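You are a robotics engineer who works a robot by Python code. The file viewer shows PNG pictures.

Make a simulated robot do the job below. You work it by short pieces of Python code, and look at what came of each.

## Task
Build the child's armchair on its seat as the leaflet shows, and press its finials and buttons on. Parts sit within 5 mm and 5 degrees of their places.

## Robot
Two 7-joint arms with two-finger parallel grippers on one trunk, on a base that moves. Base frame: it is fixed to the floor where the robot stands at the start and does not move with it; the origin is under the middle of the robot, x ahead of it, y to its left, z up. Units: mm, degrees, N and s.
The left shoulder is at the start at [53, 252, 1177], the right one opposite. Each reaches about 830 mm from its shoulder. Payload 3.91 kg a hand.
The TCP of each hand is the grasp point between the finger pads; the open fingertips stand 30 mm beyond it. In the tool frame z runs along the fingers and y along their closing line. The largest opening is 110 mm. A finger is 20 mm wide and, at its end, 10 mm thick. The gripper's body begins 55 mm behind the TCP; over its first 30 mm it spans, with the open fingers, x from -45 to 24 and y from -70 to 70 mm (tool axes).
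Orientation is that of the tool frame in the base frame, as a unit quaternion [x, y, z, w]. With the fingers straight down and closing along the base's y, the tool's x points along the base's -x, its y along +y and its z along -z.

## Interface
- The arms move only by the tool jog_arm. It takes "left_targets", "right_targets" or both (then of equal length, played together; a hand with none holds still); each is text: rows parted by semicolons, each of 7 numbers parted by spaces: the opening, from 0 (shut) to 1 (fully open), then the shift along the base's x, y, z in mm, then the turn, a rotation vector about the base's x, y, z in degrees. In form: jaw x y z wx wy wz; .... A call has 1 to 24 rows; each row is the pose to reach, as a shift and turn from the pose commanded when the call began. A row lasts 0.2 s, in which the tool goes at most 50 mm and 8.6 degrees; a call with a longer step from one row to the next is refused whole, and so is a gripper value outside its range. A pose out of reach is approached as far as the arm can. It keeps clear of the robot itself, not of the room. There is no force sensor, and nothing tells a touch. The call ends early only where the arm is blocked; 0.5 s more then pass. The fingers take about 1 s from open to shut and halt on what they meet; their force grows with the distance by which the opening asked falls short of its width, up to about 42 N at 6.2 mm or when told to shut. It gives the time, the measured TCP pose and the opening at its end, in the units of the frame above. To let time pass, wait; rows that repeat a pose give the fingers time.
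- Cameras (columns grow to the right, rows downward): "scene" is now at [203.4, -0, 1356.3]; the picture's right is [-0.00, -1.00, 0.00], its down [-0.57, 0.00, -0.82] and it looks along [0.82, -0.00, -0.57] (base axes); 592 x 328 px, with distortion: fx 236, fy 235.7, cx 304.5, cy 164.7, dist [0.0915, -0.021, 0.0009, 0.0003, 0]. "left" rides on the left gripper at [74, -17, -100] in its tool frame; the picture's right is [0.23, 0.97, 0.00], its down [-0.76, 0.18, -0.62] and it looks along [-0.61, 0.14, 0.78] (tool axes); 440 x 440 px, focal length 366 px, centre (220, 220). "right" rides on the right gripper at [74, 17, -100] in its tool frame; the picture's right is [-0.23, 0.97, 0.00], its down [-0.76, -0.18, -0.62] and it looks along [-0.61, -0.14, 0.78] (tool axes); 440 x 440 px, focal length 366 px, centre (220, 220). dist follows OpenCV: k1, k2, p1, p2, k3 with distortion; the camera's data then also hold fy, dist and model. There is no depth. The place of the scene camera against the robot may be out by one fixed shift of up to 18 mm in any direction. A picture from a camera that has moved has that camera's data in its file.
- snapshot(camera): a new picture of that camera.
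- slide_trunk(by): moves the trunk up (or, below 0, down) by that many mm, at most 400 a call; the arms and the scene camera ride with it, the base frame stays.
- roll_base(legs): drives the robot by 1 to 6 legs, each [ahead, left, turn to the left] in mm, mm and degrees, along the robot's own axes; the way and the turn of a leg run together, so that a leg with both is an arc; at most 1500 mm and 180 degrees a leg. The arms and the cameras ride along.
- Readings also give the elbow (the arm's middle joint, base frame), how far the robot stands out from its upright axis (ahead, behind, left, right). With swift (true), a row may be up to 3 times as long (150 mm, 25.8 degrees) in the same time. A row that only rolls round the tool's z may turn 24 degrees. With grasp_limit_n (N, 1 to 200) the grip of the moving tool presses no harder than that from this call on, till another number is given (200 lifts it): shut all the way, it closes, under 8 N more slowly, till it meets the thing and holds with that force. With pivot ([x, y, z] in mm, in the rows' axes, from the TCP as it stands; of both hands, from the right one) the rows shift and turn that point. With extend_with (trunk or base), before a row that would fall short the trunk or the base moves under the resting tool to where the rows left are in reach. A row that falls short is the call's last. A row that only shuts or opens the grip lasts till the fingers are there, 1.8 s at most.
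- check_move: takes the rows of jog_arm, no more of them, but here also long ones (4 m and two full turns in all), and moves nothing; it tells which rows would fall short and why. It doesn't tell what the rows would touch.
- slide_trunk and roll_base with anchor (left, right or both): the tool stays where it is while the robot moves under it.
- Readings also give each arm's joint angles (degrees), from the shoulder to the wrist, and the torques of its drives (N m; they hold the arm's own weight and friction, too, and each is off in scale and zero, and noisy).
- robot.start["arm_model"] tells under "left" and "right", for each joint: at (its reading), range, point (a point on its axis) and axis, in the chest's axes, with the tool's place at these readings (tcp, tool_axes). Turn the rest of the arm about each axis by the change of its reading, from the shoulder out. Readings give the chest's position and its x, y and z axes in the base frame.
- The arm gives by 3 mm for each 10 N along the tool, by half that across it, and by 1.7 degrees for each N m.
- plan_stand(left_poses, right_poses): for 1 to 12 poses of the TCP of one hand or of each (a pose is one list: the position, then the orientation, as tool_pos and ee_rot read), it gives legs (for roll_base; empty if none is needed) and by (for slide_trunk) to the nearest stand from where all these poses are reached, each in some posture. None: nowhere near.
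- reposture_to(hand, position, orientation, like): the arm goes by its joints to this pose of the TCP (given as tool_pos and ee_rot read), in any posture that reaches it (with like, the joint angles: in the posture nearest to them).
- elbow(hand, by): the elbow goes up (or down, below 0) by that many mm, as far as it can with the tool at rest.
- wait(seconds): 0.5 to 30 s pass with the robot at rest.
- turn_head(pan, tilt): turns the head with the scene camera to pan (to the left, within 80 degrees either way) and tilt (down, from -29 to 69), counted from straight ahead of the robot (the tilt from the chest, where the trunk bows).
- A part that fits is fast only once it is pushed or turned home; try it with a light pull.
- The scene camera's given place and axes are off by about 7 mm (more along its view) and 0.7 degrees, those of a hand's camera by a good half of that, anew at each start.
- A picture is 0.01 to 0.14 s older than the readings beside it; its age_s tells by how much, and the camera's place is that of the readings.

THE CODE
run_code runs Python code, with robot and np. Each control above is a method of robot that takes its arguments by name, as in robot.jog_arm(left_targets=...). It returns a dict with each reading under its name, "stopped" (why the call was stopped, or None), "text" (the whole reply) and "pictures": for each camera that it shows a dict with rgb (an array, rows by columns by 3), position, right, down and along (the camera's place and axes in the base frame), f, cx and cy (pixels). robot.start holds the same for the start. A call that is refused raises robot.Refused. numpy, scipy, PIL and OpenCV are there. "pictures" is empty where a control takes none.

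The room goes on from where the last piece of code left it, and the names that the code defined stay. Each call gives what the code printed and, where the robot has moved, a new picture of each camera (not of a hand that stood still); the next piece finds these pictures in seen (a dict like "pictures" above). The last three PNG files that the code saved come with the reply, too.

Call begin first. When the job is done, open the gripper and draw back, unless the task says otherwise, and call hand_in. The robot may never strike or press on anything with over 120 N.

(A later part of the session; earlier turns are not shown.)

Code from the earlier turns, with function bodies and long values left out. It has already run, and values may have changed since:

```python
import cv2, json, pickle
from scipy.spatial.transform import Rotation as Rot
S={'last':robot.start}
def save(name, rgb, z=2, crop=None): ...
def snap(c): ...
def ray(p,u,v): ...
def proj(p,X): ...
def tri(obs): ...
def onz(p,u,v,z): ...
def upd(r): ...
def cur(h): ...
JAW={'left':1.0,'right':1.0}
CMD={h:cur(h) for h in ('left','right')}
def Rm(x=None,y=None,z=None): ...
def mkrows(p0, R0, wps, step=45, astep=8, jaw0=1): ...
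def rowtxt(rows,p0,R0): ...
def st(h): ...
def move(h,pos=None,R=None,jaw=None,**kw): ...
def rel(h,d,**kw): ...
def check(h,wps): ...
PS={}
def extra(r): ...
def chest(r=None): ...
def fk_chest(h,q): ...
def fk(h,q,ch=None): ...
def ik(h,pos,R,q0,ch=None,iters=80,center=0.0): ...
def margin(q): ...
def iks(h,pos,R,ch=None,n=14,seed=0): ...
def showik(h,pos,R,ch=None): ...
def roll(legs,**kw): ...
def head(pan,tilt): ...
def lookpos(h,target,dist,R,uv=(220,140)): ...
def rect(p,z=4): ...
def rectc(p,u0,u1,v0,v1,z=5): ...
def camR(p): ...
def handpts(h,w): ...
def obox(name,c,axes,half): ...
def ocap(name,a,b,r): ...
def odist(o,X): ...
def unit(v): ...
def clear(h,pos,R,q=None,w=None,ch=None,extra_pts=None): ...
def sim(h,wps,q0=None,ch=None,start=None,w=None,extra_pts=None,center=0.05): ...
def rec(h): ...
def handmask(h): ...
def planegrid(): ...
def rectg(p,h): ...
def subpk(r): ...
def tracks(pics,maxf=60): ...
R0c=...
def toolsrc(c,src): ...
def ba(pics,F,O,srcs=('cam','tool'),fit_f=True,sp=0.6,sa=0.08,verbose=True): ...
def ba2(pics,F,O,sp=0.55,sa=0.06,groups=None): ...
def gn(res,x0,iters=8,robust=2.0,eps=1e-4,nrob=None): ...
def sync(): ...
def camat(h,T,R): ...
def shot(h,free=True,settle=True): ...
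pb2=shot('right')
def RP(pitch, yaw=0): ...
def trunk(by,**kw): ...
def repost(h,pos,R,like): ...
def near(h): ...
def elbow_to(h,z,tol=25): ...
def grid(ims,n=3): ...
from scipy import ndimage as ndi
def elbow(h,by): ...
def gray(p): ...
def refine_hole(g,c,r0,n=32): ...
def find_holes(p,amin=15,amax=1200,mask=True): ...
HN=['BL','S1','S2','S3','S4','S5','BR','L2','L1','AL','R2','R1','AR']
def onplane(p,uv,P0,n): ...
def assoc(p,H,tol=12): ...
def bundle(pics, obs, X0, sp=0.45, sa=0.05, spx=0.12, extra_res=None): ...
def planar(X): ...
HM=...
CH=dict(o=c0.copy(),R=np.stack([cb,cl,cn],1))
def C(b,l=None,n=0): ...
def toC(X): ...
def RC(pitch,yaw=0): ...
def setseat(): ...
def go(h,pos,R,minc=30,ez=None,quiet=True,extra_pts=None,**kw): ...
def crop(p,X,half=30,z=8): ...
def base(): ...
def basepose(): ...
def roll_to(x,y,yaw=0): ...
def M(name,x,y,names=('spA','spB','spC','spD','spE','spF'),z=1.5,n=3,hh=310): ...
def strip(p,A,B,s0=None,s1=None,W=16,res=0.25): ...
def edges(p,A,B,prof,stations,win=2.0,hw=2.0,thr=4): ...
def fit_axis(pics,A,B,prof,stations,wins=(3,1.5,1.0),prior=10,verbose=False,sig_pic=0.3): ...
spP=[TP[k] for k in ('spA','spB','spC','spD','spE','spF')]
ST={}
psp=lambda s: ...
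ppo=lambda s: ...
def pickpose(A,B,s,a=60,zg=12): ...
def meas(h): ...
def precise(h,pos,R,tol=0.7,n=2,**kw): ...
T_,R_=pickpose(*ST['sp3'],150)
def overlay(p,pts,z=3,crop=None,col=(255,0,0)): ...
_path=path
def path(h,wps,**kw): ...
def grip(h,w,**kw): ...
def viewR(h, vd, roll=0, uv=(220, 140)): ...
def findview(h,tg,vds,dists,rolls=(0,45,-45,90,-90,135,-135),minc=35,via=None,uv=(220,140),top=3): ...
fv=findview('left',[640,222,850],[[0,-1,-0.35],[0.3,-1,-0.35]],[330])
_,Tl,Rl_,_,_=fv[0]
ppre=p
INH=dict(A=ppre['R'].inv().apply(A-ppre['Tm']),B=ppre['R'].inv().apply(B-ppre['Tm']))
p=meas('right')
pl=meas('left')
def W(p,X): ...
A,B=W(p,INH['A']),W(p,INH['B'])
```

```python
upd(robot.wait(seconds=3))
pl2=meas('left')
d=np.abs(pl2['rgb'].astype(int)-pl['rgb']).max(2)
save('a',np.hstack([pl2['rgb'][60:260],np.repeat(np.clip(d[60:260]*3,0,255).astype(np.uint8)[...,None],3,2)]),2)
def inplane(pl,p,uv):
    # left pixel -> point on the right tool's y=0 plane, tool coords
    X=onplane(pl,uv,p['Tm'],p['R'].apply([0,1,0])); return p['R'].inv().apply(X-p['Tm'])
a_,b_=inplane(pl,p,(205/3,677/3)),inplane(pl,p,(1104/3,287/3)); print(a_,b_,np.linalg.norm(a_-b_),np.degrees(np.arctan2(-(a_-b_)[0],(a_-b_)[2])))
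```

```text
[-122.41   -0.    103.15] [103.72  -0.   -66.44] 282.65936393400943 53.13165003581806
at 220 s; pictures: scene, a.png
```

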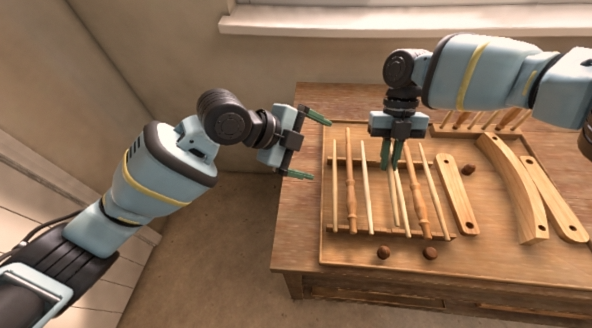

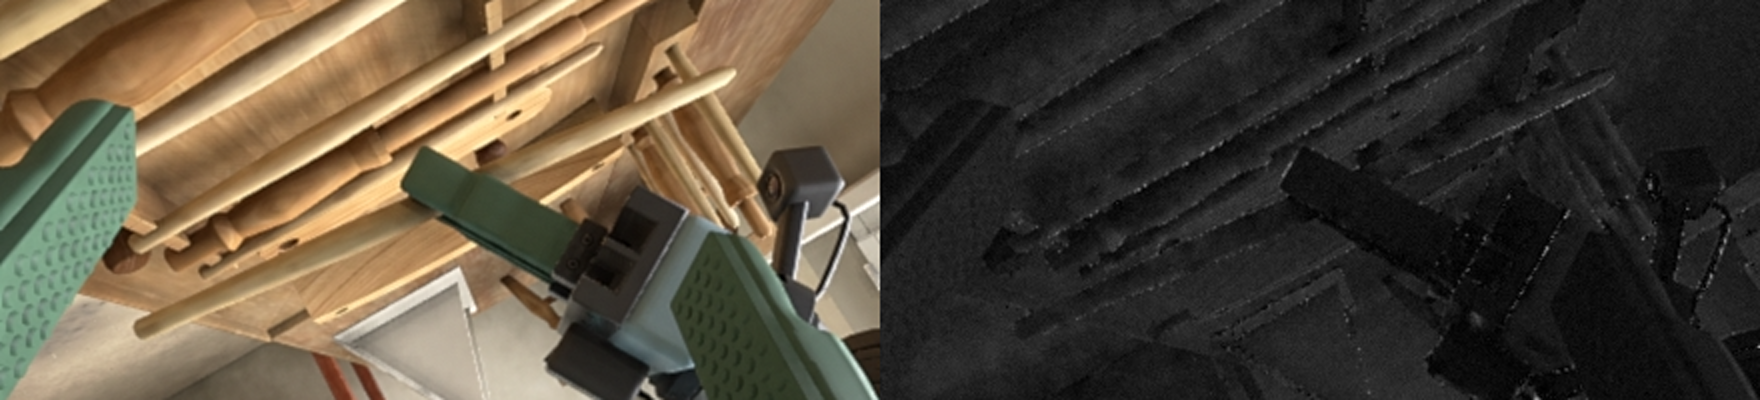

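```python
print('leg foot',onz(pb2,343/2.5,50/2.5,0),'left leg foot',onz(pb2,388/2.5,762/2.5,0), onz(PS['s0'],517/2.5,755/2.5,0))
for z in (400,450,500): print(z,onz(pb2,277/2.5,258/2.5,z),onz(pb2,357/2.5,755/2.5,z))
d=unit(a_-b_); G=a_-d*((a_[0])/d[0]); print(G,np.linalg.norm(a_-G))
INH=dict(A=b_+d*281,B=b_+d*1.0)
def chest_at(x,y,yaw):
    Rz=Rot.from_euler('z',yaw,degrees=True); return np.array([x,y,0])+Rz.apply([33,0,1186]), (Rz*Rot.from_euler('y',22.4,degrees=True)).as_matrix()
def inspose(inh,hole,height,yaw):
    # tool pose that puts the stick's foot at 'height' above the hole, axis on the seat's normal
    up=unit(inh['B']-inh['A']); yt=np.array([0,1.,0])
    Rt=Rm(y=yt,z=up); Rw=Rot.from_matrix(CH['R'])*Rot.from_euler('z',yaw,degrees=True)
    R=Rw*Rt.inv(); return C(hole,height)-R.apply(inh['A']),R
q_c=np.array([128,35,-115,80,60,-60,-105.])
for stand in [(140,-300,20),(140,-400,20),(150,-400,10),(140,-450,30)]:
    ch=chest_at(*stand); print(stand)
    for hole in ['BL','S1','S3','S5','BR']:
      o=[]
      for hgt in (40,-28):
        T,R=inspose(INH,hole,hgt,15); q,ep,ea=ik('right',T,R,q_c,ch,center=0.05); o.append((np.round(q),round(ep)))
      print('  ',hole,o)
```

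```text
leg foot [ 377.91 -837.99    0.  ] left leg foot [517.94 783.11   0.  ] [436.22 472.95   0.  ]
400 [ 366.65 -846.68  400.  ] [420.46 -36.48 400.  ]
450 [ 350.14 -878.92  450.  ] [ 399.57 -134.69  450.  ]
500 [ 333.62 -911.16  500.  ] [ 378.67 -232.9   500.  ]
[ 0.   -0.   11.35] 153.00826970191432
(140, -300, 20)
   BL [(array([ 109.,   25.,  -35.,    2.,  159., -115., -172.]), 211), (array([ 102.,   24.,  -34.,    6.,  159., -115., -172.]), 223)]
   S1 [(array([ 108.,   27.,  -34.,    3.,  161., -115., -172.]), 220), (array([ 101.,   26.,  -33.,    8.,  161., -115., -172.]), 234)]
   S3 [(array([ 104.,   31.,  -30.,    9.,  161., -115., -172.]), 237), (array([  96.,   36.,  -32.,   19.,  164., -108., -170.]), 236)]
   S5 [(array([  99.,   41.,  -26.,   19.,  164., -108., -170.]), 227), (array([  91.,   40.,  -25.,   23.,  164., -108., -170.]), 242)]
   BR [(array([  95.,   42.,  -22.,   23.,  164., -108., -169.]), 234), (array([ 102.,   38.,  -29.,    2.,  160., -115., -172.]), 235)]
(140, -400, 20)
   BL [(array([ 109.,   19.,  -38.,    2.,  156., -115., -172.]), 200), (array([ 104.,   19.,  -37.,    2.,  155., -115., -172.]), 203)]
   S1 [(array([ 109.,   22.,  -37.,    2.,  158., -115., -172.]), 200), (array([ 103.,   21.,  -35.,    5.,  157., -115., -172.]), 210)]
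   S3 [(array([ 106.,   26.,  -32.,    7.,  162., -115., -172.]), 209), (array([  96.,   30.,  -34.,   19.,  163., -108., -170.]), 210)]
   S5 [(array([ 100.,   35.,  -29.,   19.,  164., -108., -170.]), 194), (array([  92.,   34.,  -28.,   23.,  164., -108., -170.]), 208)]
   BR [(array([  96.,   36.,  -25.,   23.,  164., -108., -170.]), 198), (array([ 102.,   32.,  -32.,    2.,  161., -115., -172.]), 200)]
(150, -400, 10)
   BL [(array([ 128.,    4., -103.,   19.,   87., -115.,  -19.]), 167), (array([ 124.,    5., -100.,   19.,   88., -115.,  -14.]), 168)]
   S1 [(array([ 128.,    7., -103.,   19.,   86., -115.,  -20.]), 157), (array([ 123.,    8., -101.,   19.,   88., -115.,  -14.]), 159)]
   S3 [(array([ 128.,   13., -103.,   20.,   88., -115.,  -17.]), 132), (array([ 123.,   14., -100.,   20.,   90., -115.,  -11.]), 134)]
   S5 [(array([ 128.,   21., -103.,   23.,   93., -115.,  -10.]), 103), (array([ 122.,   23., -100.,   23.,   95., -115.,   -5.]), 103)]
   BR [(array([ 128.,   27., -104.,   26.,  101., -114.,   -2.]), 92), (array([ 121.,   29., -101.,   27.,  104., -114.,    4.]), 92)]
(140, -450, 30)
   BL [(array([ 107.,   26.,  -34.,    8.,  156., -115., -172.]), 198), (array([  98.,   31.,  -36.,   19.,  156., -109., -169.]), 195)]
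   S1 [(array([ 103.,   33.,  -35.,   19.,  160., -108., -170.]), 195), (array([  97.,   33.,  -34.,   19.,  158., -109., -170.]), 197)]
   S3 [(array([ 100.,   38.,  -31.,   21.,  164., -108., -170.]), 197), (array([  90.,   36.,  -28.,   27.,  164., -107., -169.]), 213)]
   S5 [(array([ 109.,   38.,  -29.,    2.,  160., -115., -172.]), 191), (array([  99.,   37.,  -28.,    7.,  161., -115., -172.]), 205)]
   BR [(array([ 103.,   39.,  -23.,    8.,  160., -115., -172.]), 198), (array([  91.,   44.,  -24.,   19.,  164., -109., -170.]), 195)]
at 220 s; pictures: none, as the robot has not moved
```

```python
def inspose(inh,hole,height,yaw):
    up=unit(inh['B']-inh['A'])
    Rt=Rm(y=[0,-1.,0],z=up); Rw=Rot.from_matrix(CH['R'])*Rot.from_euler('z',yaw,degrees=True)
    R=Rw*Rt.inv(); return C(hole,height)-R.apply(inh['A']),R
for stand in [(150,-300,20),(150,-400,20),(170,-350,10),(180,-330,0)]:
    ch=chest_at(*stand); print(stand)
    for hole in ['BL','S1','S3','S5','BR']:
      o=[]
      for hgt in (40,-28):
        T,R=inspose(INH,hole,hgt,18); q,ep,ea=ik('right',T,R,q_c,ch,center=0.05); o.append((np.round(q),round(ep)))
      print('  ',hole,np.round(T),o)
```

```text
(150, -300, 20)
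   BL [ 966. -520. 1071.] [(array([ 123.,   53.,  -92.,   71.,   61.,  -64., -131.]), 0), (array([ 117.,   55.,  -93.,   76.,   56.,  -59., -124.]), 0)]
   S1 [ 962. -563. 1070.] [(array([ 123.,   58.,  -91.,   72.,   63.,  -62., -135.]), 0), (array([ 117.,   60.,  -93.,   77.,   58.,  -56., -128.]), 0)]
   S3 [ 939. -644. 1069.] [(array([ 123.,   69.,  -90.,   76.,   66.,  -61., -143.]), 0), (array([ 117.,   71.,  -93.,   80.,   62.,  -53., -136.]), 0)]
   S5 [ 897. -717. 1070.] [(array([ 123.,   80.,  -87.,   81.,   69.,  -61., -150.]), 0), (array([ 116.,   83.,  -91.,   86.,   66.,  -52., -143.]), 0)]
   BR [ 869. -750. 1072.] [(array([ 122.,   86.,  -84.,   85.,   71.,  -61., -153.]), 0), (array([ 115.,   89.,  -89.,   89.,   68.,  -51., -147.]), 0)]
(150, -400, 20)
   BL [ 966. -520. 1071.] [(array([ 123.,   41.,  -93.,   67.,   58.,  -67., -123.]), 0), (array([ 117.,   43.,  -94.,   72.,   53.,  -63., -116.]), 0)]
   S1 [ 962. -563. 1070.] [(array([ 123.,   47.,  -92.,   71.,   59.,  -66., -125.]), 0), (array([ 117.,   49.,  -94.,   76.,   54.,  -62., -118.]), 0)]
   S3 [ 939. -644. 1069.] [(array([ 123.,   60.,  -91.,   80.,   60.,  -65., -129.]), 0), (array([ 117.,   62.,  -93.,   84.,   55.,  -60., -122.]), 0)]
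   S5 [ 897. -717. 1070.] [(array([ 123.,   73.,  -88.,   90.,   62.,  -66., -134.]), 0), (array([ 117.,   75.,  -92.,   94.,   57.,  -59., -127.]), 0)]
   BR [ 869. -750. 1072.] [(array([ 123.,   80.,  -86.,   95.,   63.,  -66., -136.]), 0), (array([ 116.,   82.,  -90.,   99.,   58.,  -58., -129.]), 0)]
(170, -350, 10)
   BL [ 966. -520. 1071.] [(array([ 123.,   32.,  -93.,   62.,   62.,  -63., -128.]), 0), (array([ 117.,   34.,  -94.,   67.,   56.,  -59., -121.]), 0)]
   S1 [ 962. -563. 1070.] [(array([ 123.,   38.,  -92.,   65.,   63.,  -62., -130.]), 0), (array([ 117.,   40.,  -94.,   70.,   57.,  -58., -123.]), 0)]
   S3 [ 939. -644. 1069.] [(array([ 123.,   50.,  -92.,   73.,   65.,  -61., -135.]), 0), (array([ 117.,   52.,  -94.,   77.,   59.,  -55., -128.]), 0)]
   S5 [ 897. -717. 1070.] [(array([ 123.,   63.,  -90.,   82.,   67.,  -61., -140.]), 0), (array([ 117.,   65.,  -93.,   86.,   61.,  -54., -133.]), 0)]
   BR [ 869. -750. 1072.] [(array([ 123.,   69.,  -89.,   87.,   68.,  -61., -142.]), 0), (array([ 117.,   72.,  -92.,   91.,   62.,  -54., -135.]), 0)]
(180, -330, 0)
   BL [ 966. -520. 1071.] [(array([ 122.,   16.,  -92.,   46.,   67.,  -58., -137.]), 0), (array([ 116.,   19.,  -94.,   53.,   61.,  -54., -129.]), 0)]
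   S1 [ 962. -563. 1070.] [(array([ 122.,   22.,  -92.,   50.,   68.,  -57., -139.]), 0), (array([ 116.,   24.,  -94.,   57.,   62.,  -53., -131.]), 0)]
   S3 [ 939. -644. 1069.] [(array([ 122.,   34.,  -92.,   60.,   70.,  -56., -142.]), 0), (array([ 117.,   37.,  -95.,   66.,   64.,  -51., -135.]), 0)]
   S5 [ 897. -717. 1070.] [(array([ 123.,   48.,  -92.,   71.,   71.,  -56., -145.]), 0), (array([ 118.,   50.,  -95.,   76.,   66.,  -50., -138.]), 0)]
   BR [ 869. -750. 1072.] [(array([ 123.,   54.,  -91.,   77.,   72.,  -57., -146.]), 0), (array([ 118.,   57.,  -94.,   82.,   66.,  -50., -140.]), 0)]
at 220 s; pictures: none, as the robot has not moved
```

```python
def relpose(p,pitch,yaw=0):
    b=basepose(); Rz=Rot.from_euler('z',b[2],degrees=True)
    return np.array([b[0],b[1],0])+Rz.apply(p), RP(pitch,yaw+b[2])
def stickpts(inh,r=7,n=14): 
    return np.c_[inh['A']+(inh['B']-inh['A'])*np.linspace(0,1,n)[:,None],np.full(n,r)]
def gop(h,wps,minc=30,extra_pts=None,**kw):
    o=sim(h,wps,extra_pts=extra_pts)
    if o['err']>1 or min(o['near'].values())<minc: print('REFUSED',o); return False
    return path(h,wps,quiet=True,**kw)
print(gop('left',[(CMD['left'][0]+[0,120,100],CMD['left'][1]),relpose([450,290,1170],45)]))
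print(gop('right',[(CMD['right'][0]+[-20,0,110],CMD['right'][1]),([600,200,1080],RP(80)),relpose([470,-250,1230],40)],extra_pts=stickpts(INH)))
st('left');st('right')
```

```text
True
True
left pos [ 558.6  713.5 1169.9] cmd [ 561.03  714.55 1170.  ] angerr [-0.03 -0.03  0.19] w 109.9 q [94.4, 63.5, -41.2, 136.8, 66.0, -99.6, -119.9]
right pos [ 579.2  172.1 1230.7] cmd [ 582.65  174.61 1230.  ] angerr [ 0.26 -0.16  0.08] w 11.3 q [150.3, 60.9, -96.6, 131.4, 74.2, -81.1, -107.8]
at 227 s; pictures: scene, right, left
```

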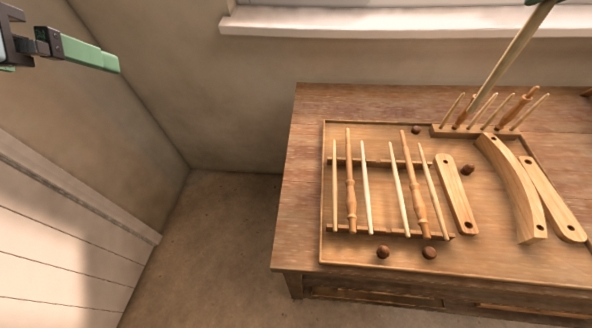

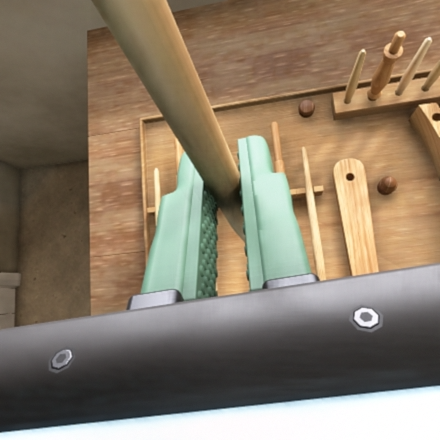

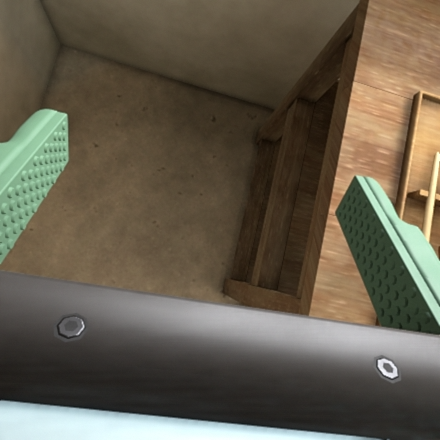

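```python
roll_to(120,-380,8)
t0=S['last']['time_s']; roll_to(165,-380,8); print(S['last']['time_s']-t0, basepose(), S['last']['chest position'])
head(-20,35)
Th,Rh=inspose(INH,'S3',50,18)
print(sim('right',[(Th,Rh)],extra_pts=stickpts(INH)))
fv=findview('left',C('S3',25),[[0.5,-1,-0.5],[0.3,-1,-0.5],[0.7,-1,-0.5]],[330,400],rolls=(0,-30,30,-60,-90),top=8)
```

```text
base [118.5, -382.4, 7.8] None []
base [118.5, -382.3, 7.8] stopped in leg 1: the robot was blocked (the scanner: something stands in the base's way); the commanded pose is now the measured one ["stopped in leg 1: the robot was blocked (the scanner: something stands in the base's way); the commanded pose is now the measured one"]
1.700000000000017 [ 118.5  -382.3     7.88] [151.8, -381.1, 1188.1]
{'err': 0.0, 'margin': 17, 'q': array([ 119.,   32.,  -85.,   47.,   65.,  -59., -146.]), 'near': {'seat': 43, 'sill': 87, 'leaf': 107, 'wall': 109}}
[ 842. -409. 1088.] (array([ 0.3, -1. , -0.5]), 400, -90) {'err': 0.0, 'margin': 10, 'q': array([ 102.,   -3.,  -65.,   48.,   72.,  -41., -111.]), 'near': {'seat': 64, 'rack': 167, 'leaf': 173, 'sill': 201}}
[ 801. -421. 1070.] (array([ 0.5, -1. , -0.5]), 400, -60) {'err': 0.0, 'margin': 9, 'q': array([ 93.,   5., -71.,  72.,  33., -29., -93.]), 'near': {'seat': 41, 'leaf': 122, 'rack': 166, 'crest': 201}}
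[ 803. -426. 1082.] (array([ 0.5, -1. , -0.5]), 400, -90) {'err': 0.0, 'margin': 9, 'q': array([ 98.,   1., -69.,  67.,  45., -45., -75.]), 'near': {'seat': 51, 'leaf': 137, 'rack': 175, 'crest': 230}}
[ 841. -404. 1077.] (array([ 0.3, -1. , -0.5]), 400, -60) {'err': 0.0, 'margin': 9, 'q': array([  98.,    2.,  -70.,   53.,   86.,  -24., -148.]), 'near': {'seat': 72, 'rack': 160, 'leaf': 174, 'sill': 175}}
[ 771. -445. 1074.] (array([ 0.7, -1. , -0.5]), 400, -90) {'err': 0.0, 'margin': 9, 'q': array([ 96.,   0., -72.,  77.,  27., -54., -54.]), 'near': {'seat': 40, 'leaf': 93, 'rack': 186, 'crest': 217}}
[ 814. -407. 1055.] (array([ 0.5, -1. , -0.5]), 400, 0) {'err': 0.0, 'margin': 8, 'q': array([  98.,    6.,  -87.,   52.,   14.,   21., -117.]), 'near': {'seat': 38, 'rack': 123, 'leaf': 129, 'sill': 186}}
[ 805. -414. 1060.] (array([ 0.5, -1. , -0.5]), 400, -30) {'err': 0.0, 'margin': 8, 'q': array([  95.,    8.,  -80.,   67.,   27.,   -6., -109.]), 'near': {'seat': 48, 'leaf': 119, 'rack': 147, 'sill': 194}}
[ 768. -441. 1062.] (array([ 0.7, -1. , -0.5]), 400, -60) {'err': 0.0, 'margin': 8, 'q': array([ 88.,   3., -71.,  81.,   9., -42., -73.]), 'near': {'seat': 35, 'leaf': 65, 'rack': 175, 'crest': 177}}
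at 238 s; pictures: scene, right, left
```

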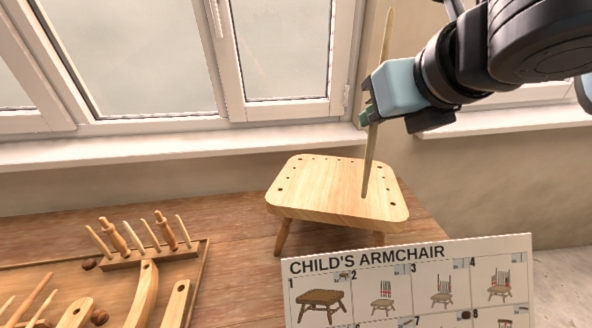

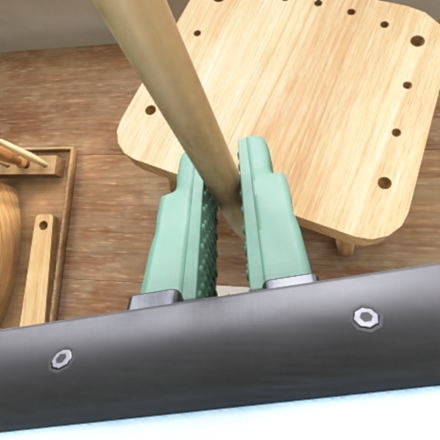

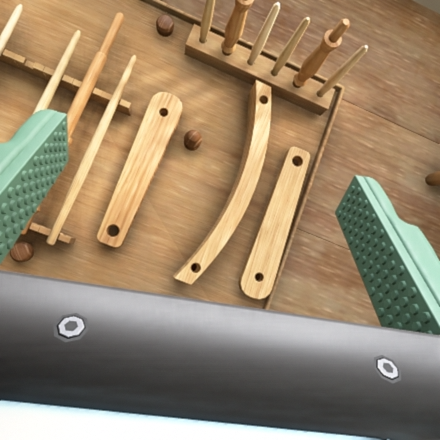

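```python
gop('right',[(Th+[0,0,30],Rh),(Th,Rh)],extra_pts=stickpts(INH),minc=25)
Rv=viewR('left',[0.45,-1,-0.5],-75); Tv=lookpos('left',C('S3',40),410,Rv); print(Tv)
print(gop('left',[(Tv+[-60,120,60],Rv),(Tv,Rv)]))
pr=meas('right'); pl=meas('left'); st('right'); st('left'); print(near('right'),near('left'))
def ovl_stick(p,A,B,z=3,crop=(0,0,440,320),holes=True):
    return overlay(p,[A+(B-A)*t for t in np.linspace(0,1,15)]+([C(k) for k in HN] if holes else []),z,crop)
A,B=W(pr,INH['A']),W(pr,INH['B'])
save('a',ovl_stick(pr,A,B),1);save('b',ovl_stick(pl,A,B),1)
```

```text
[ 808.11 -411.87 1096.82]
True
right pos [ 946.3 -647.3 1146.9] cmd [ 946.47 -647.2  1146.57] angerr [ 0.01 -0.    0.32] w 11.3 q [125.7, 31.9, -101.2, 48.5, 77.1, -53.2, -143.5]
left pos [ 807.  -413.6 1095.6] cmd [ 808.11 -411.87 1096.82] angerr [ 0.03  0.18 -0.27] w 109.9 q [88.1, -1.0, -51.4, 69.3, 40.2, -45.6, -104.7]
{'wall': 112, 'leaf': 146, 'sill': 184} {'seat': 69, 'leaf': 144, 'crest': 183}
at 244 s; pictures: scene, right, left, a.png, b.png
```

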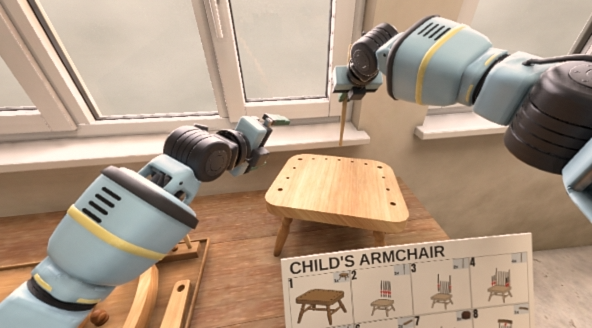

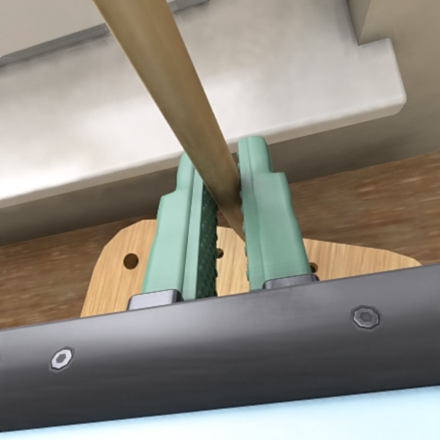

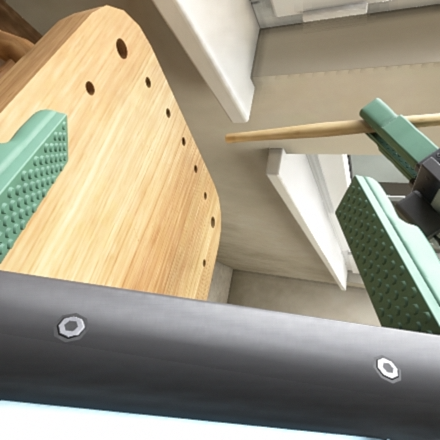

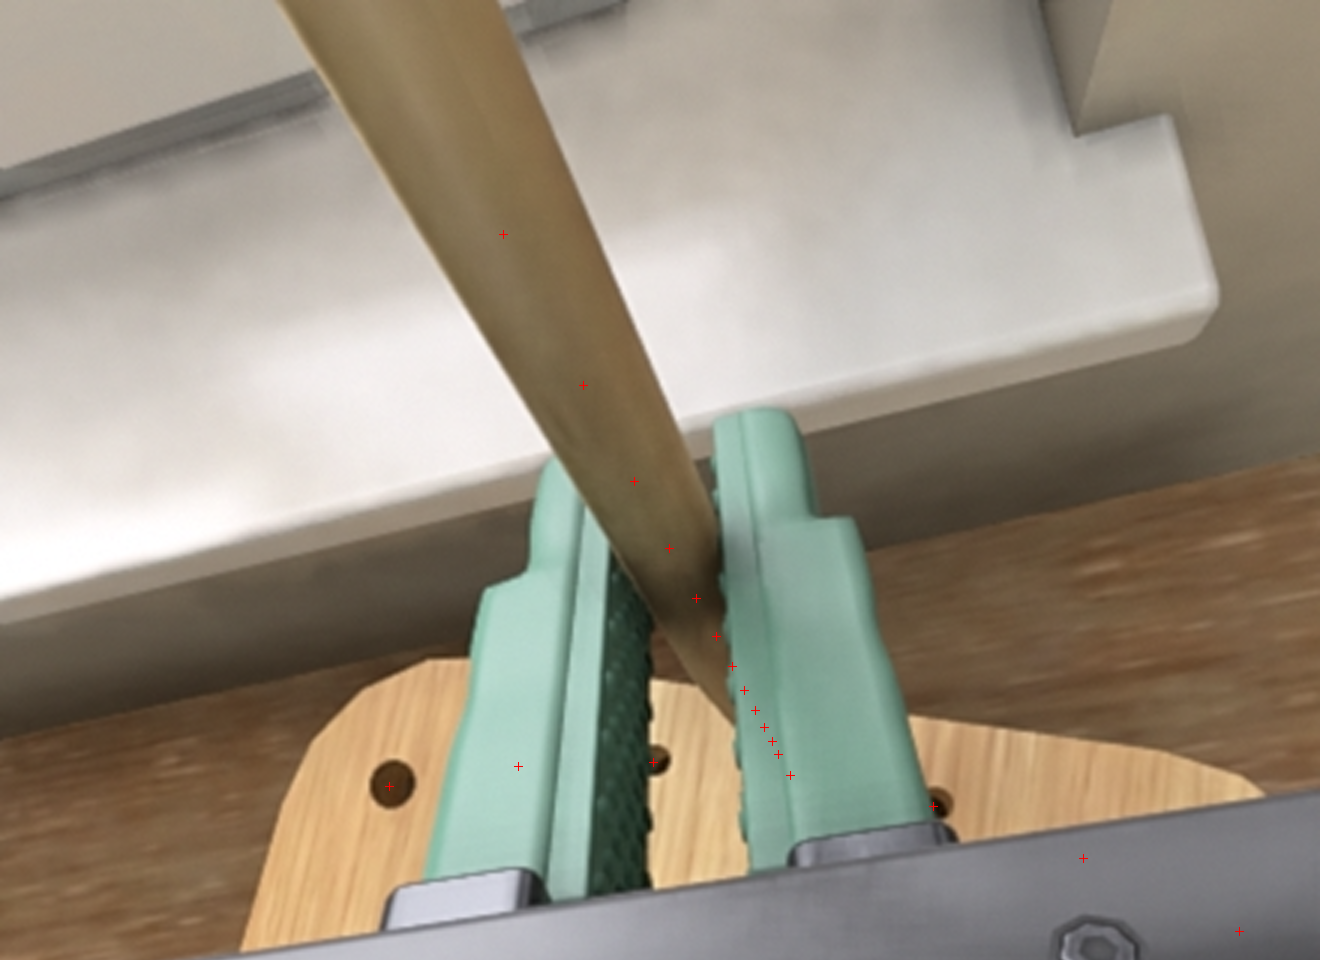

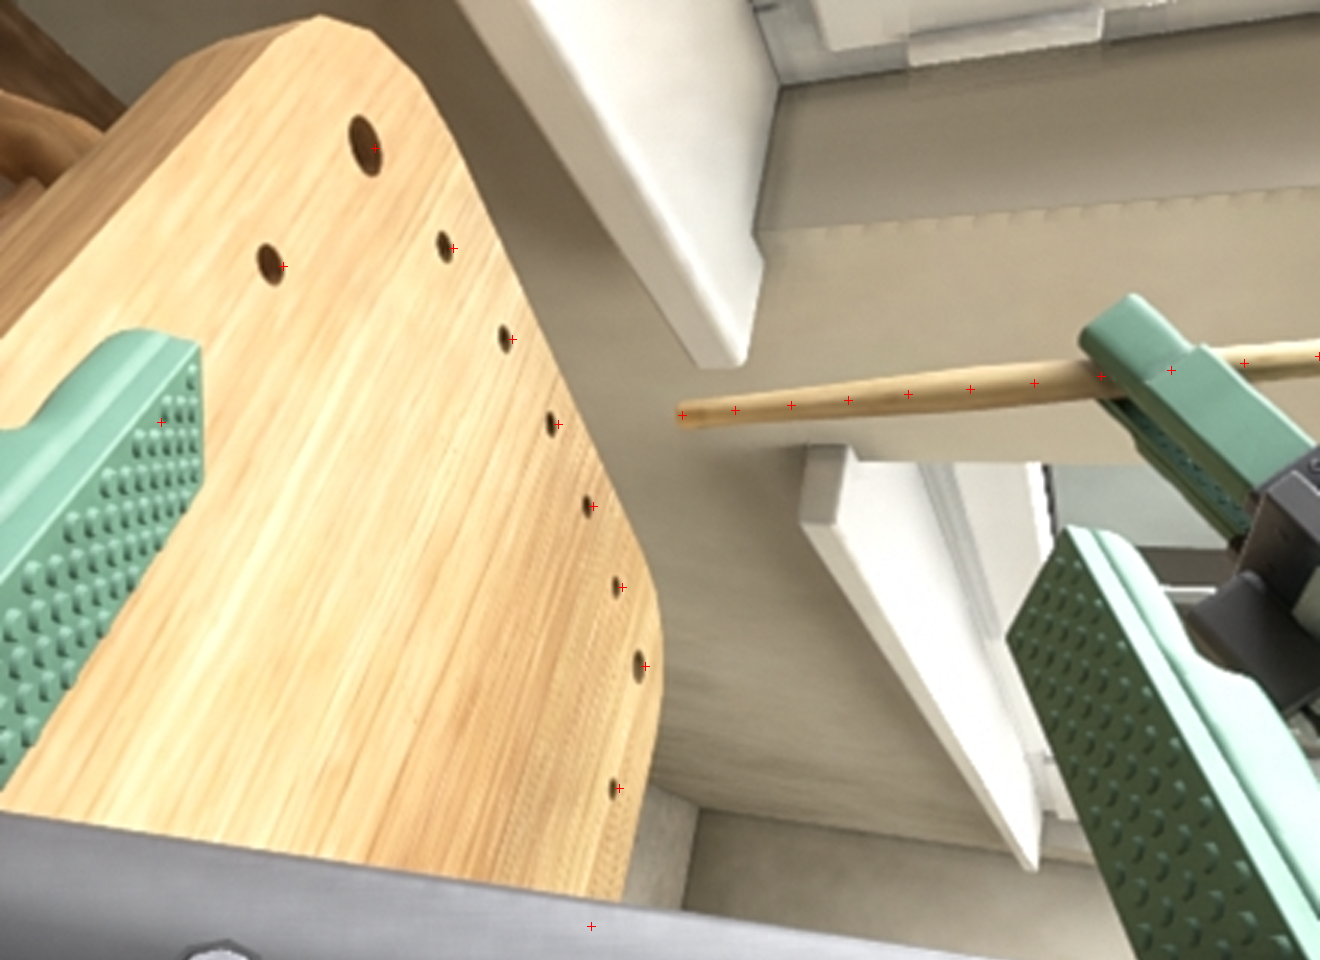

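```python
HD={k:(15.9 if k[0]=='B' else 13.9 if k[0]=='A' else 9.9) for k in HN}
FILLED={}
def jawmask(h,w):
    c=camat(h,np.zeros(3),Rot.identity()); m=np.ones((440,440),np.uint8)
    for s in (-1,1):
        for z0,z1,t in ((10,31,11),(-55,10,17.5)):
            P=np.array([[x,s*y,z] for x in (-10.7,10.7) for y in (w/2-0.7,w/2+t) for z in (z0,z1)])
            cv2.fillConvexPoly(m,cv2.convexHull(np.round(proj(c,P)).astype(np.int32)),0)
    if h=='right': cv2.fillPoly(m,[np.array([[0,322],[440,255],[440,440],[0,440]])],0)
    else: cv2.fillPoly(m,[np.array([[440,328],[0,263],[0,440],[440,440]])],0)
    return m
def meas(h):
    p=shot(h,free=False); p['w']=S['last'][h+'_width']; p['mask']=jawmask(h,p['w']); p['tq']=np.array(S['last'][h+'_joint torques']); return p
def paint_stick(m,p,A,B,r):
    n=12
    P=A+(B-A)*np.linspace(0,1,n)[:,None]; dep=(P-p['position'])@p['along']; uv=proj(p,P)
    for i in range(n-1):
        if min(dep[i],dep[i+1])<15 or np.abs(uv[i:i+2]).max()>5000: continue
        cv2.line(m,tuple(np.round(uv[i]).astype(int)),tuple(np.round(uv[i+1]).astype(int)),0,int(2*r*365.6/min(dep[i],dep[i+1])+4))
def circle_obs(p,X,nrm,d,mask,search=6,dark=True,minfrac=0.6,g=None):
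    g=gray(p) if g is None else g
    if (X-p['position'])@p['along']<40: return None
    u=unit(np.cross(nrm,[0.3,0.9,0.1]));v=np.cross(nrm,u);th=np.linspace(0,2*np.pi,36,endpoint=False)
    P=proj(p,X+d/2*(np.cos(th)[:,None]*u+np.sin(th)[:,None]*v)); c=proj(p,X)
    if not (5<c[0]<434 and 5<c[1]<434): return None
    tn=np.roll(P,-1,0)-np.roll(P,1,0); N=np.c_[tn[:,1],-tn[:,0]]; N/=np.linalg.norm(N,axis=1)[:,None]; N*=np.sign(((P-c)*N).sum(1))[:,None]
    smp=lambda Q,im=g,o=1: ndi.map_coordinates(im,[Q[...,1],Q[...,0]],order=o,mode='constant')
    sh=np.array([[a,b] for a in range(-search,search+1) for b in range(-search,search+1)],float)
    Q=P[None]+sh[:,None]; ok=smp(Q+N*1.5,mask,0)*smp(Q-N*1.5,mask,0)
    sc=(np.clip(smp(Q+N*1.2)-smp(Q-N*1.2),-60,60)*ok).sum(1)/36
    s=sh[np.argmax(sc)]
    if sc.max()<12: return None
    ts=np.arange(-2.5,2.51,0.25); dr=0
    for it in range(2):
        Q=(P+s+N*dr)[:,None]+N[:,None]*ts[None,:,None]; pr=smp(Q,g,3); ok=smp(Q,mask,0).min(1)>0
        dg=np.gradient(pr,axis=1); w=np.clip(dg-0.35*dg.max(1,keepdims=True),0,None); ok&=dg.max(1)>3
        if ok.mean()<minfrac: return None
        t=(w*ts).sum(1)/(w.sum(1)+1e-9); Am=np.c_[N,np.ones(36)][ok]; y=t[ok]; ww=np.ones(len(y))
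        for k in range(4):
            x=np.linalg.solve((Am*ww[:,None]).T@Am+np.diag([1e-3,1e-3,0.5]),(Am*ww[:,None]).T@y); rs=y-Am@x; ww=1/(1+(rs/0.25)**2)
        s=s+x[:2];dr+=x[2]
    if np.median(np.abs(rs))>0.3 or abs(dr)>1.3: return None
    return c+s,float(ok.mean()),dr
def setpose(p,T,R):
    p=dict(p); p.update(camat(p['h'],T,R)); p['Tm']=T;p['R']=R; return p
def pose_fit(p,X,UV,sig,sp=1.0,sa=0.07):
    X=np.array(X);UV=np.array(UV);sig=np.array(sig)
    def res(x):
        c=camat(p['h'],p['Tm']+x[:3],Rot.from_rotvec(x[3:],degrees=True)*p['R'])
        return np.r_[((np.atleast_2d(proj(c,X))-UV)/sig[:,None]).ravel(),x[:3]/sp,x[3:]/sa]
    s=gn(res,np.zeros(6),iters=6,nrob=2*len(X))
    q=setpose(p,p['Tm']+s.x[:3],Rot.from_rotvec(s.x[3:],degrees=True)*p['R']); q['Traw']=p['Tm']; return q,s
def stickmask(p,held=None):
    m=p['mask'].copy()
    for k,(L,r) in FILLED.items(): paint_stick(m,p,C(k,0),C(k,L),r)
    if held is not None: paint_stick(m,p,*held,7)
    return m
def localize(p,held=None,verbose=True,search=6):
    m=stickmask(p,held); g=gray(p); X=[];UV=[];sg=[];nm=[]
    for k in HN:
        if k in FILLED: continue
        o=circle_obs(p,C(k),CH['R'][:,2],HD[k],m,search=search,g=g)
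        if o: X.append(C(k));UV.append(o[0]);sg.append(0.1 if o[1]>0.9 else 0.25);nm.append(k)
    if not X:
        if verbose: print(p['h'],'no holes')
        return dict(p,nh=0)
    q,s=pose_fit(p,X,UV,sg); q['nh']=len(X); q['hobs']=list(zip(nm,UV))
    if verbose: print(p['h'],nm,'shift',s.x,'res',np.abs(s.r[:2*len(X)]*np.repeat(sg,2)).max().round(2))
    return q
for p in (pr,pl): p['mask']=jawmask(p['h'],11.3 if p['h']=='right' else 110)
held=(W(pr,INH['A']),W(pr,INH['B']))
prl=localize(pr,held); pll=localize(pl,held)
save('a',np.hstack([(p['rgb']*(0.5+0.5*stickmask(p,held)[...,None])).astype(np.uint8) for p in (pr,pl)])[:330],2)
```

```text
right ['BL'] shift [-0.48  0.75  0.28  0.02  0.01  0.01] res 0.04
left ['BL', 'S1', 'S2', 'S3', 'S4', 'S5', 'BR', 'L2', 'R2'] shift [ 0.59 -2.    1.86 -0.04  0.05  0.1 ] res 0.24
at 244 s; pictures: a.png
```

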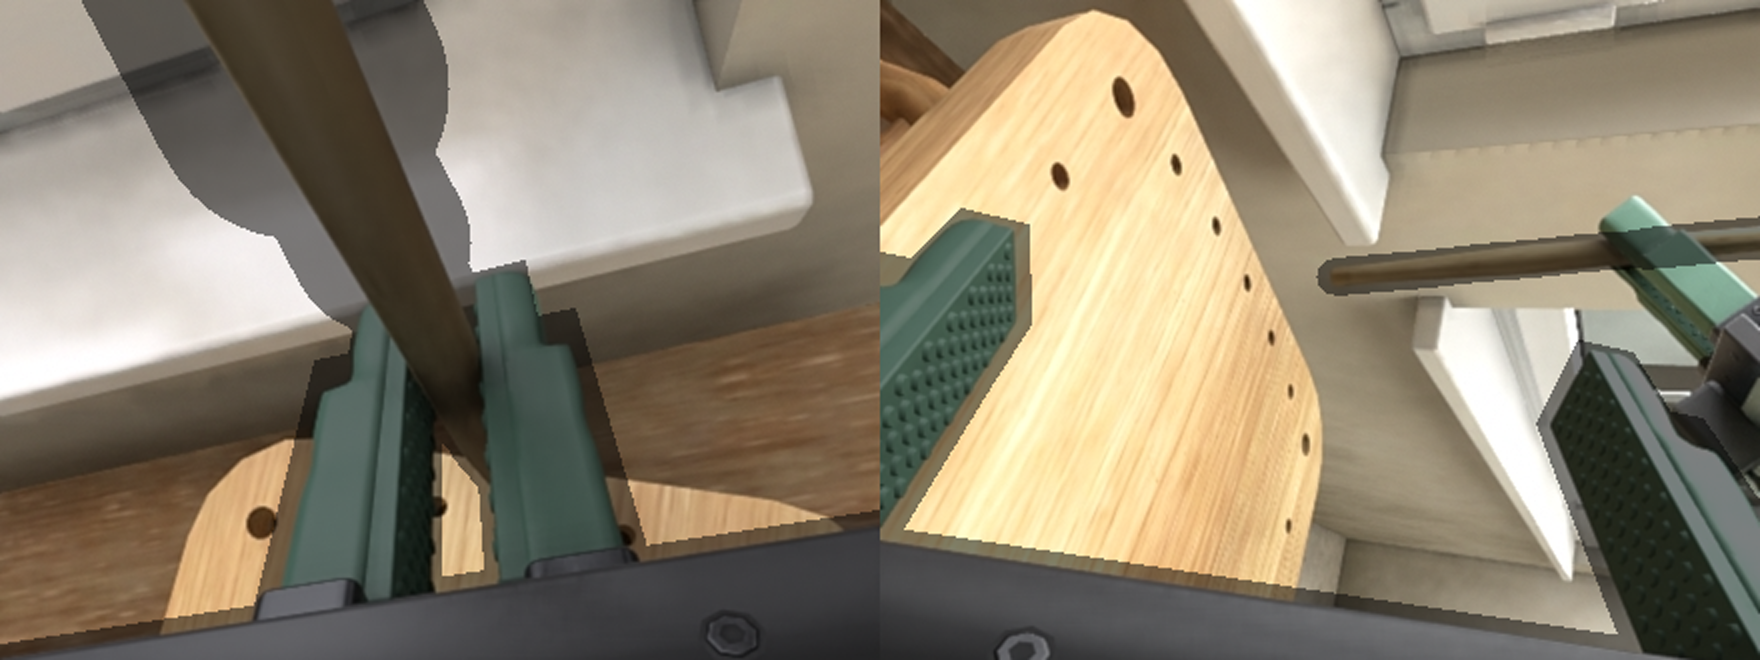

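```python
def edge_score(p,A,B,prof,stations):
    L=np.linalg.norm(B-A);a=(B-A)/L;m=unit(np.cross(a,(A+B)/2-p['position']))
    P=A+stations[:,None]*a; r=prof(stations)[:,None]; im=p['rgb'].astype(np.float32); tot=0
    def smp(X):
        uv=proj(p,X); return np.stack([ndi.map_coordinates(im[...,c],[uv[:,1],uv[:,0]],order=1) for c in range(3)],1), ndi.map_coordinates(p['mask'],[uv[:,1],uv[:,0]],order=0)
    o=[]
    for sg in (-1,1):
        i1,m1=smp(P+sg*(r-1.2)*m); i2,m2=smp(P+sg*(r+1.2)*m); o.append(np.minimum(np.linalg.norm(i1-i2,axis=1),45)*m1*m2)
    return np.sqrt(o[0]*o[1]).mean()
def scan_inhand(pl,pr,inh,prof,stations,rng=10,drng=2):
    d=unit(inh['A']-inh['B']); G=inh['A']-d*inh['A'][0]/d[0]; best=[]
    nn=np.cross(d,[0,1,0])
    for da in np.arange(-rng,rng+.01,0.3):
        Ry=Rot.from_euler('y',da,degrees=True)
        for dz in np.arange(-drng,drng+.01,1.0):
            A=G+Ry.apply(inh['A']-G)+nn*dz;B=G+Ry.apply(inh['B']-G)+nn*dz
            best.append((edge_score(pl,W(pr,A),W(pr,B),prof,stations),da,dz,A,B))
    b=max(best,key=lambda a:a[0]); return dict(A=b[3],B=b[4]),b[:3]
def find_end(p,A,B,r,win=5):
    # station of the foot's end face (centre), from the silhouette's end
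    im,mk,ss,ts,m=strip(p,A,B,s0=-win-8,s1=win+8,W=6); pr_=im[np.abs(ts)<=1.5].mean(0)
    g=np.linalg.norm(ndi.gaussian_filter1d(pr_,1.5,axis=0,order=1),axis=1)/0.25
    a=unit(B-A); v=unit(A-p['position']); bias=-r*abs(a@v)/np.sqrt(1-(a@v)**2)
    ii=np.where(np.abs(ss-bias)<=win)[0]; i=ii[np.argmax(g[ii])]
    return ss[i]-bias,g[i]
def fit_held(pls,pr,inh,prof,stl,str_,verbose=True,useR=True,ysig=(0.8,0.3),endr=3.6):
    A,B=inh['A'].copy(),inh['B'].copy()
    for win in (2.0,1.2):
        L=np.linalg.norm(B-A);a=(B-A)/L;u=np.array([0,1.,0]);u=unit(u-a*(u@a));v=np.cross(a,u);rows=[];y=[];sg=[];pid=[]
        lst=[(p,stl) for p in pls]+([(pr,str_)] if useR else [])
        for k,(p,sts) in enumerate(lst):
            e,m=edges(p,W(pr,A),W(pr,B),prof,sts,win,hw=2.0 if p is not pr else 1.0); m=pr['R'].inv().apply(m)
            for s,c,r in e:
                t=s/L; rows.append([m@u*(1-t),m@v*(1-t),m@u*t,m@v*t]+[1.0*(k==j) for j in range(len(lst))]);y.append(c);sg.append(0.25 if p is not pr else 0.12);pid.append(k)
        n=len(y); tg=A[0]/(A[0]-B[0]); z=[0]*len(lst)
        rows+=[[1,0,0,0]+z,[1-tg,0,tg,0]+z,[0,1,0,0]+z,[0,0,0,1]+z]; y+=[-A[1],-(A[1]*(1-tg)+B[1]*tg),0,0]; sg+=[ysig[0],ysig[1],5,5]
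        for j in range(len(lst)): rows.append([0]*4+[1.0*(j==k) for k in range(len(lst))]); y.append(0); sg.append(0.1)
        Am=np.array(rows,float);y=np.array(y);sg=np.array(sg);w=np.ones(len(y))
        for it in range(6):
            Aw=Am*(w/sg)[:,None];H=Aw.T@Aw;x=np.linalg.solve(H,Aw.T@(y*w/sg));rs=y-Am@x;w=1/np.sqrt(1+(rs/sg)**2);w[n:]=1
        A=A+u*x[0]+v*x[1];B=B+u*x[2]+v*x[3]
    a=unit(B-A); ends=[find_end(p,W(pr,A),W(pr,B),endr) for p in pls] if endr else []
    if verbose: print('n',np.bincount(pid,minlength=len(lst)),'mad',np.median(np.abs(rs[:n])).round(2),'A',A,'Gy',(A[1]*(1-tg)+B[1]*tg).round(2),'ang',np.degrees(np.arctan2(a[0],-a[2])).round(2),'sd',np.sqrt(np.diag(np.linalg.inv(H)))[:2],'ends',np.round(ends,1).tolist())
    return dict(A=A,B=B),ends
stl=np.arange(4,130,4.); str_=np.arange(176,226,3.)
inh,b=scan_inhand(pll,prl,INH,psp,stl); print(b)
inh1,e=fit_held([pll],prl,inh,psp,stl,str_); print(toC(W(prl,inh1['A']))-[*HM['S3'],0])
Rv2=viewR('left',[1,-0.5,-0.45],-75); Tv2=lookpos('left',C('S3',40),420,Rv2); print(Tv2)
if gop('left',[(Tv2,Rv2)]):
    pl2=localize(meas('left'),held)
    inh2,e=fit_held([pll,pl2],prl,inh1,psp,stl,str_,useR=False,ysig=(5,5)); print(toC(W(prl,inh2['A']))-[*HM['S3'],0])
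    inh3,e=fit_held([pll,pl2],prl,inh1,psp,stl,str_); print(toC(W(prl,inh3['A']))-[*HM['S3'],0])
    save('b',ovl_stick(pl2,W(prl,inh3['A']),W(prl,inh3['B'])),1)
save('a',ovl_stick(prl,W(prl,inh1['A']),W(prl,inh1['B'])),1)
```

```text
(np.float32(42.348003), np.float64(-0.39999999999997726), np.float64(-1.0))
n [30 10] mad 0.04 A [-121.11   -0.35  102.11] Gy 0.25 ang 53.15 sd [0.51 0.34] ends [[1.5, 26.1]]
[-1.84  0.44 49.79]
[ 679.73 -539.46 1088.57]
REFUSED {'err': 17.5, 'margin': 0, 'q': array([ 90., -23., -74.,  72.,  -7., -89., -41.]), 'near': {'leaf': 31, 'seat': 52, 'crest': 172, 'tray': 217}}
at 244 s; pictures: a.png
```

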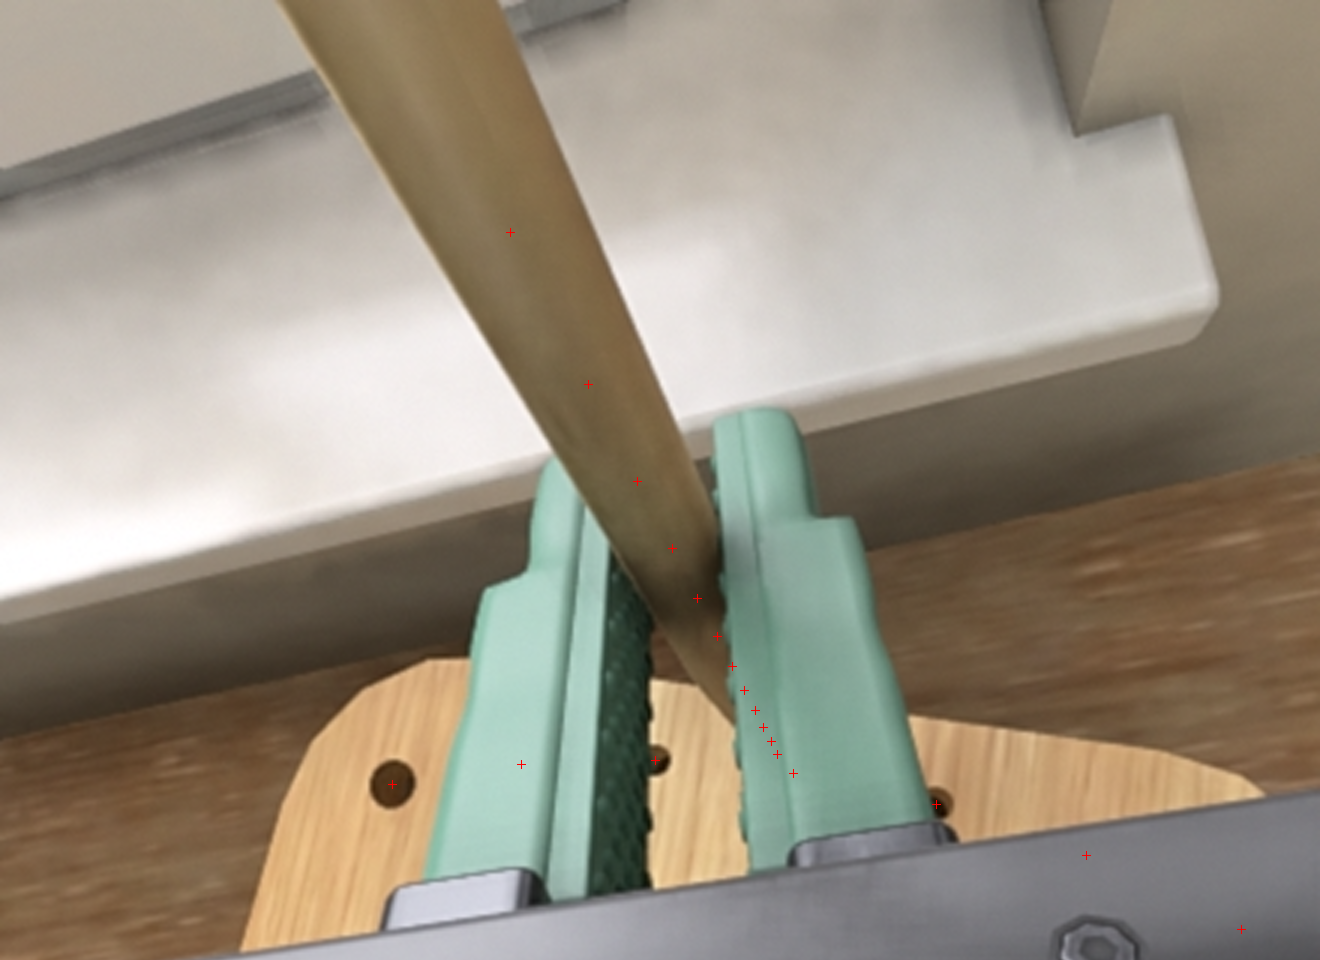

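```python
a=unit(inh1['B']-inh1['A']); INH=dict(A=inh1['A']+a*1.5,B=inh1['B']+a*1.5)
PART=dict(prof=psp,stl=stl,str_=str_,endr=3.6)
def look(hole,verbose=True,scan=False,left=True):
    global INH,prl,pll
    pr=meas('right'); held=(W(pr,INH['A']),W(pr,INH['B']))
    prl=localize(pr,held,verbose); pll=localize(meas('left'),held,verbose)
    inh=INH
    if scan: inh,b=scan_inhand(pll,prl,INH,PART['prof'],PART['stl']); print('scan',np.round(b,1))
    inh,e=fit_held([pll],prl,inh,PART['prof'],PART['stl'],PART['str_'],verbose=verbose,endr=PART['endr'])
    A,B=toC(W(prl,inh['A'])),toC(W(prl,inh['B'])); f=A-[*HM[hole],0]; tilt=np.degrees(unit(B-A)[:2])
    print('foot',f,'tilt',tilt,'pose-cmd(chair)',(prl['Tm']-CMD['right'][0])@CH['R'],'tq',pr['tq'][:6])
    return inh,f,tilt,e
def shiftC(d,**kw): return rel('right',CH['R']@np.array(d,float),quiet=True,**kw)
def show(inh,hole,half=40,z=6):
    A,B=W(prl,inh['A']),W(prl,inh['B'])
    im=overlay(pll,[A+(B-A)*t for t in (0,0.05,0.1,0.15)]+[C(hole)],z); u=(proj(pll,C(hole,15))*z).astype(int)
    im=cv2.copyMakeBorder(im,half*z,half*z,half*z,half*z,cv2.BORDER_CONSTANT)[u[1]:u[1]+2*half*z,u[0]:u[0]+2*half*z]
    return im
shiftC([1.8,-0.4,-45],step=15)
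inh,f,tilt,e=look('S3'); im1=show(inh,'S3')
shiftC([-f[0],-f[1],3-f[2]])
inh,f,tilt,e=look('S3'); save('a',np.hstack([im1,show(inh,'S3')]),1.5)
```

```text
right ['BL'] shift [-0.54  0.06 -0.05  0.    0.01  0.01] res 0.0
left ['BL', 'S1', 'S2', 'S4', 'S5', 'BR', 'L2', 'R2'] shift [-0.24 -2.95  2.3  -0.1   0.09  0.05] res 0.2
n [31 10] mad 0.06 A [-119.87   -0.15  101.27] Gy 0.23 ang 53.22 sd [0.51 0.35] ends [[-3.6, 103.7]]
foot [0.58 0.42 7.12] tilt [ 0.13 -0.26] pose-cmd(chair) [-1.18  0.31  0.61] tq [19.45 -1.22  8.89 -0.47 -0.08  0.9 ]
right ['BL'] shift [-1.31  0.58  0.1   0.01  0.02  0.02] res 0.01
left ['BL', 'S1', 'S2', 'S4', 'S5', 'BR', 'L2', 'R2'] shift [-0.25 -2.97  2.28 -0.1   0.09  0.05] res 0.21
n [32 10] mad 0.04 A [-119.89   -0.18  101.24] Gy 0.3 ang 53.13 sd [0.52 0.35] ends [[-2.6, 126.5]]
foot [0.36 0.04 2.51] tilt [ 0.12 -0.3 ] pose-cmd(chair) [-0.64  0.38  0.12] tq [19.34 -2.2   8.98 -0.53 -0.11  0.85]
at 249 s; pictures: scene, right, a.png
```

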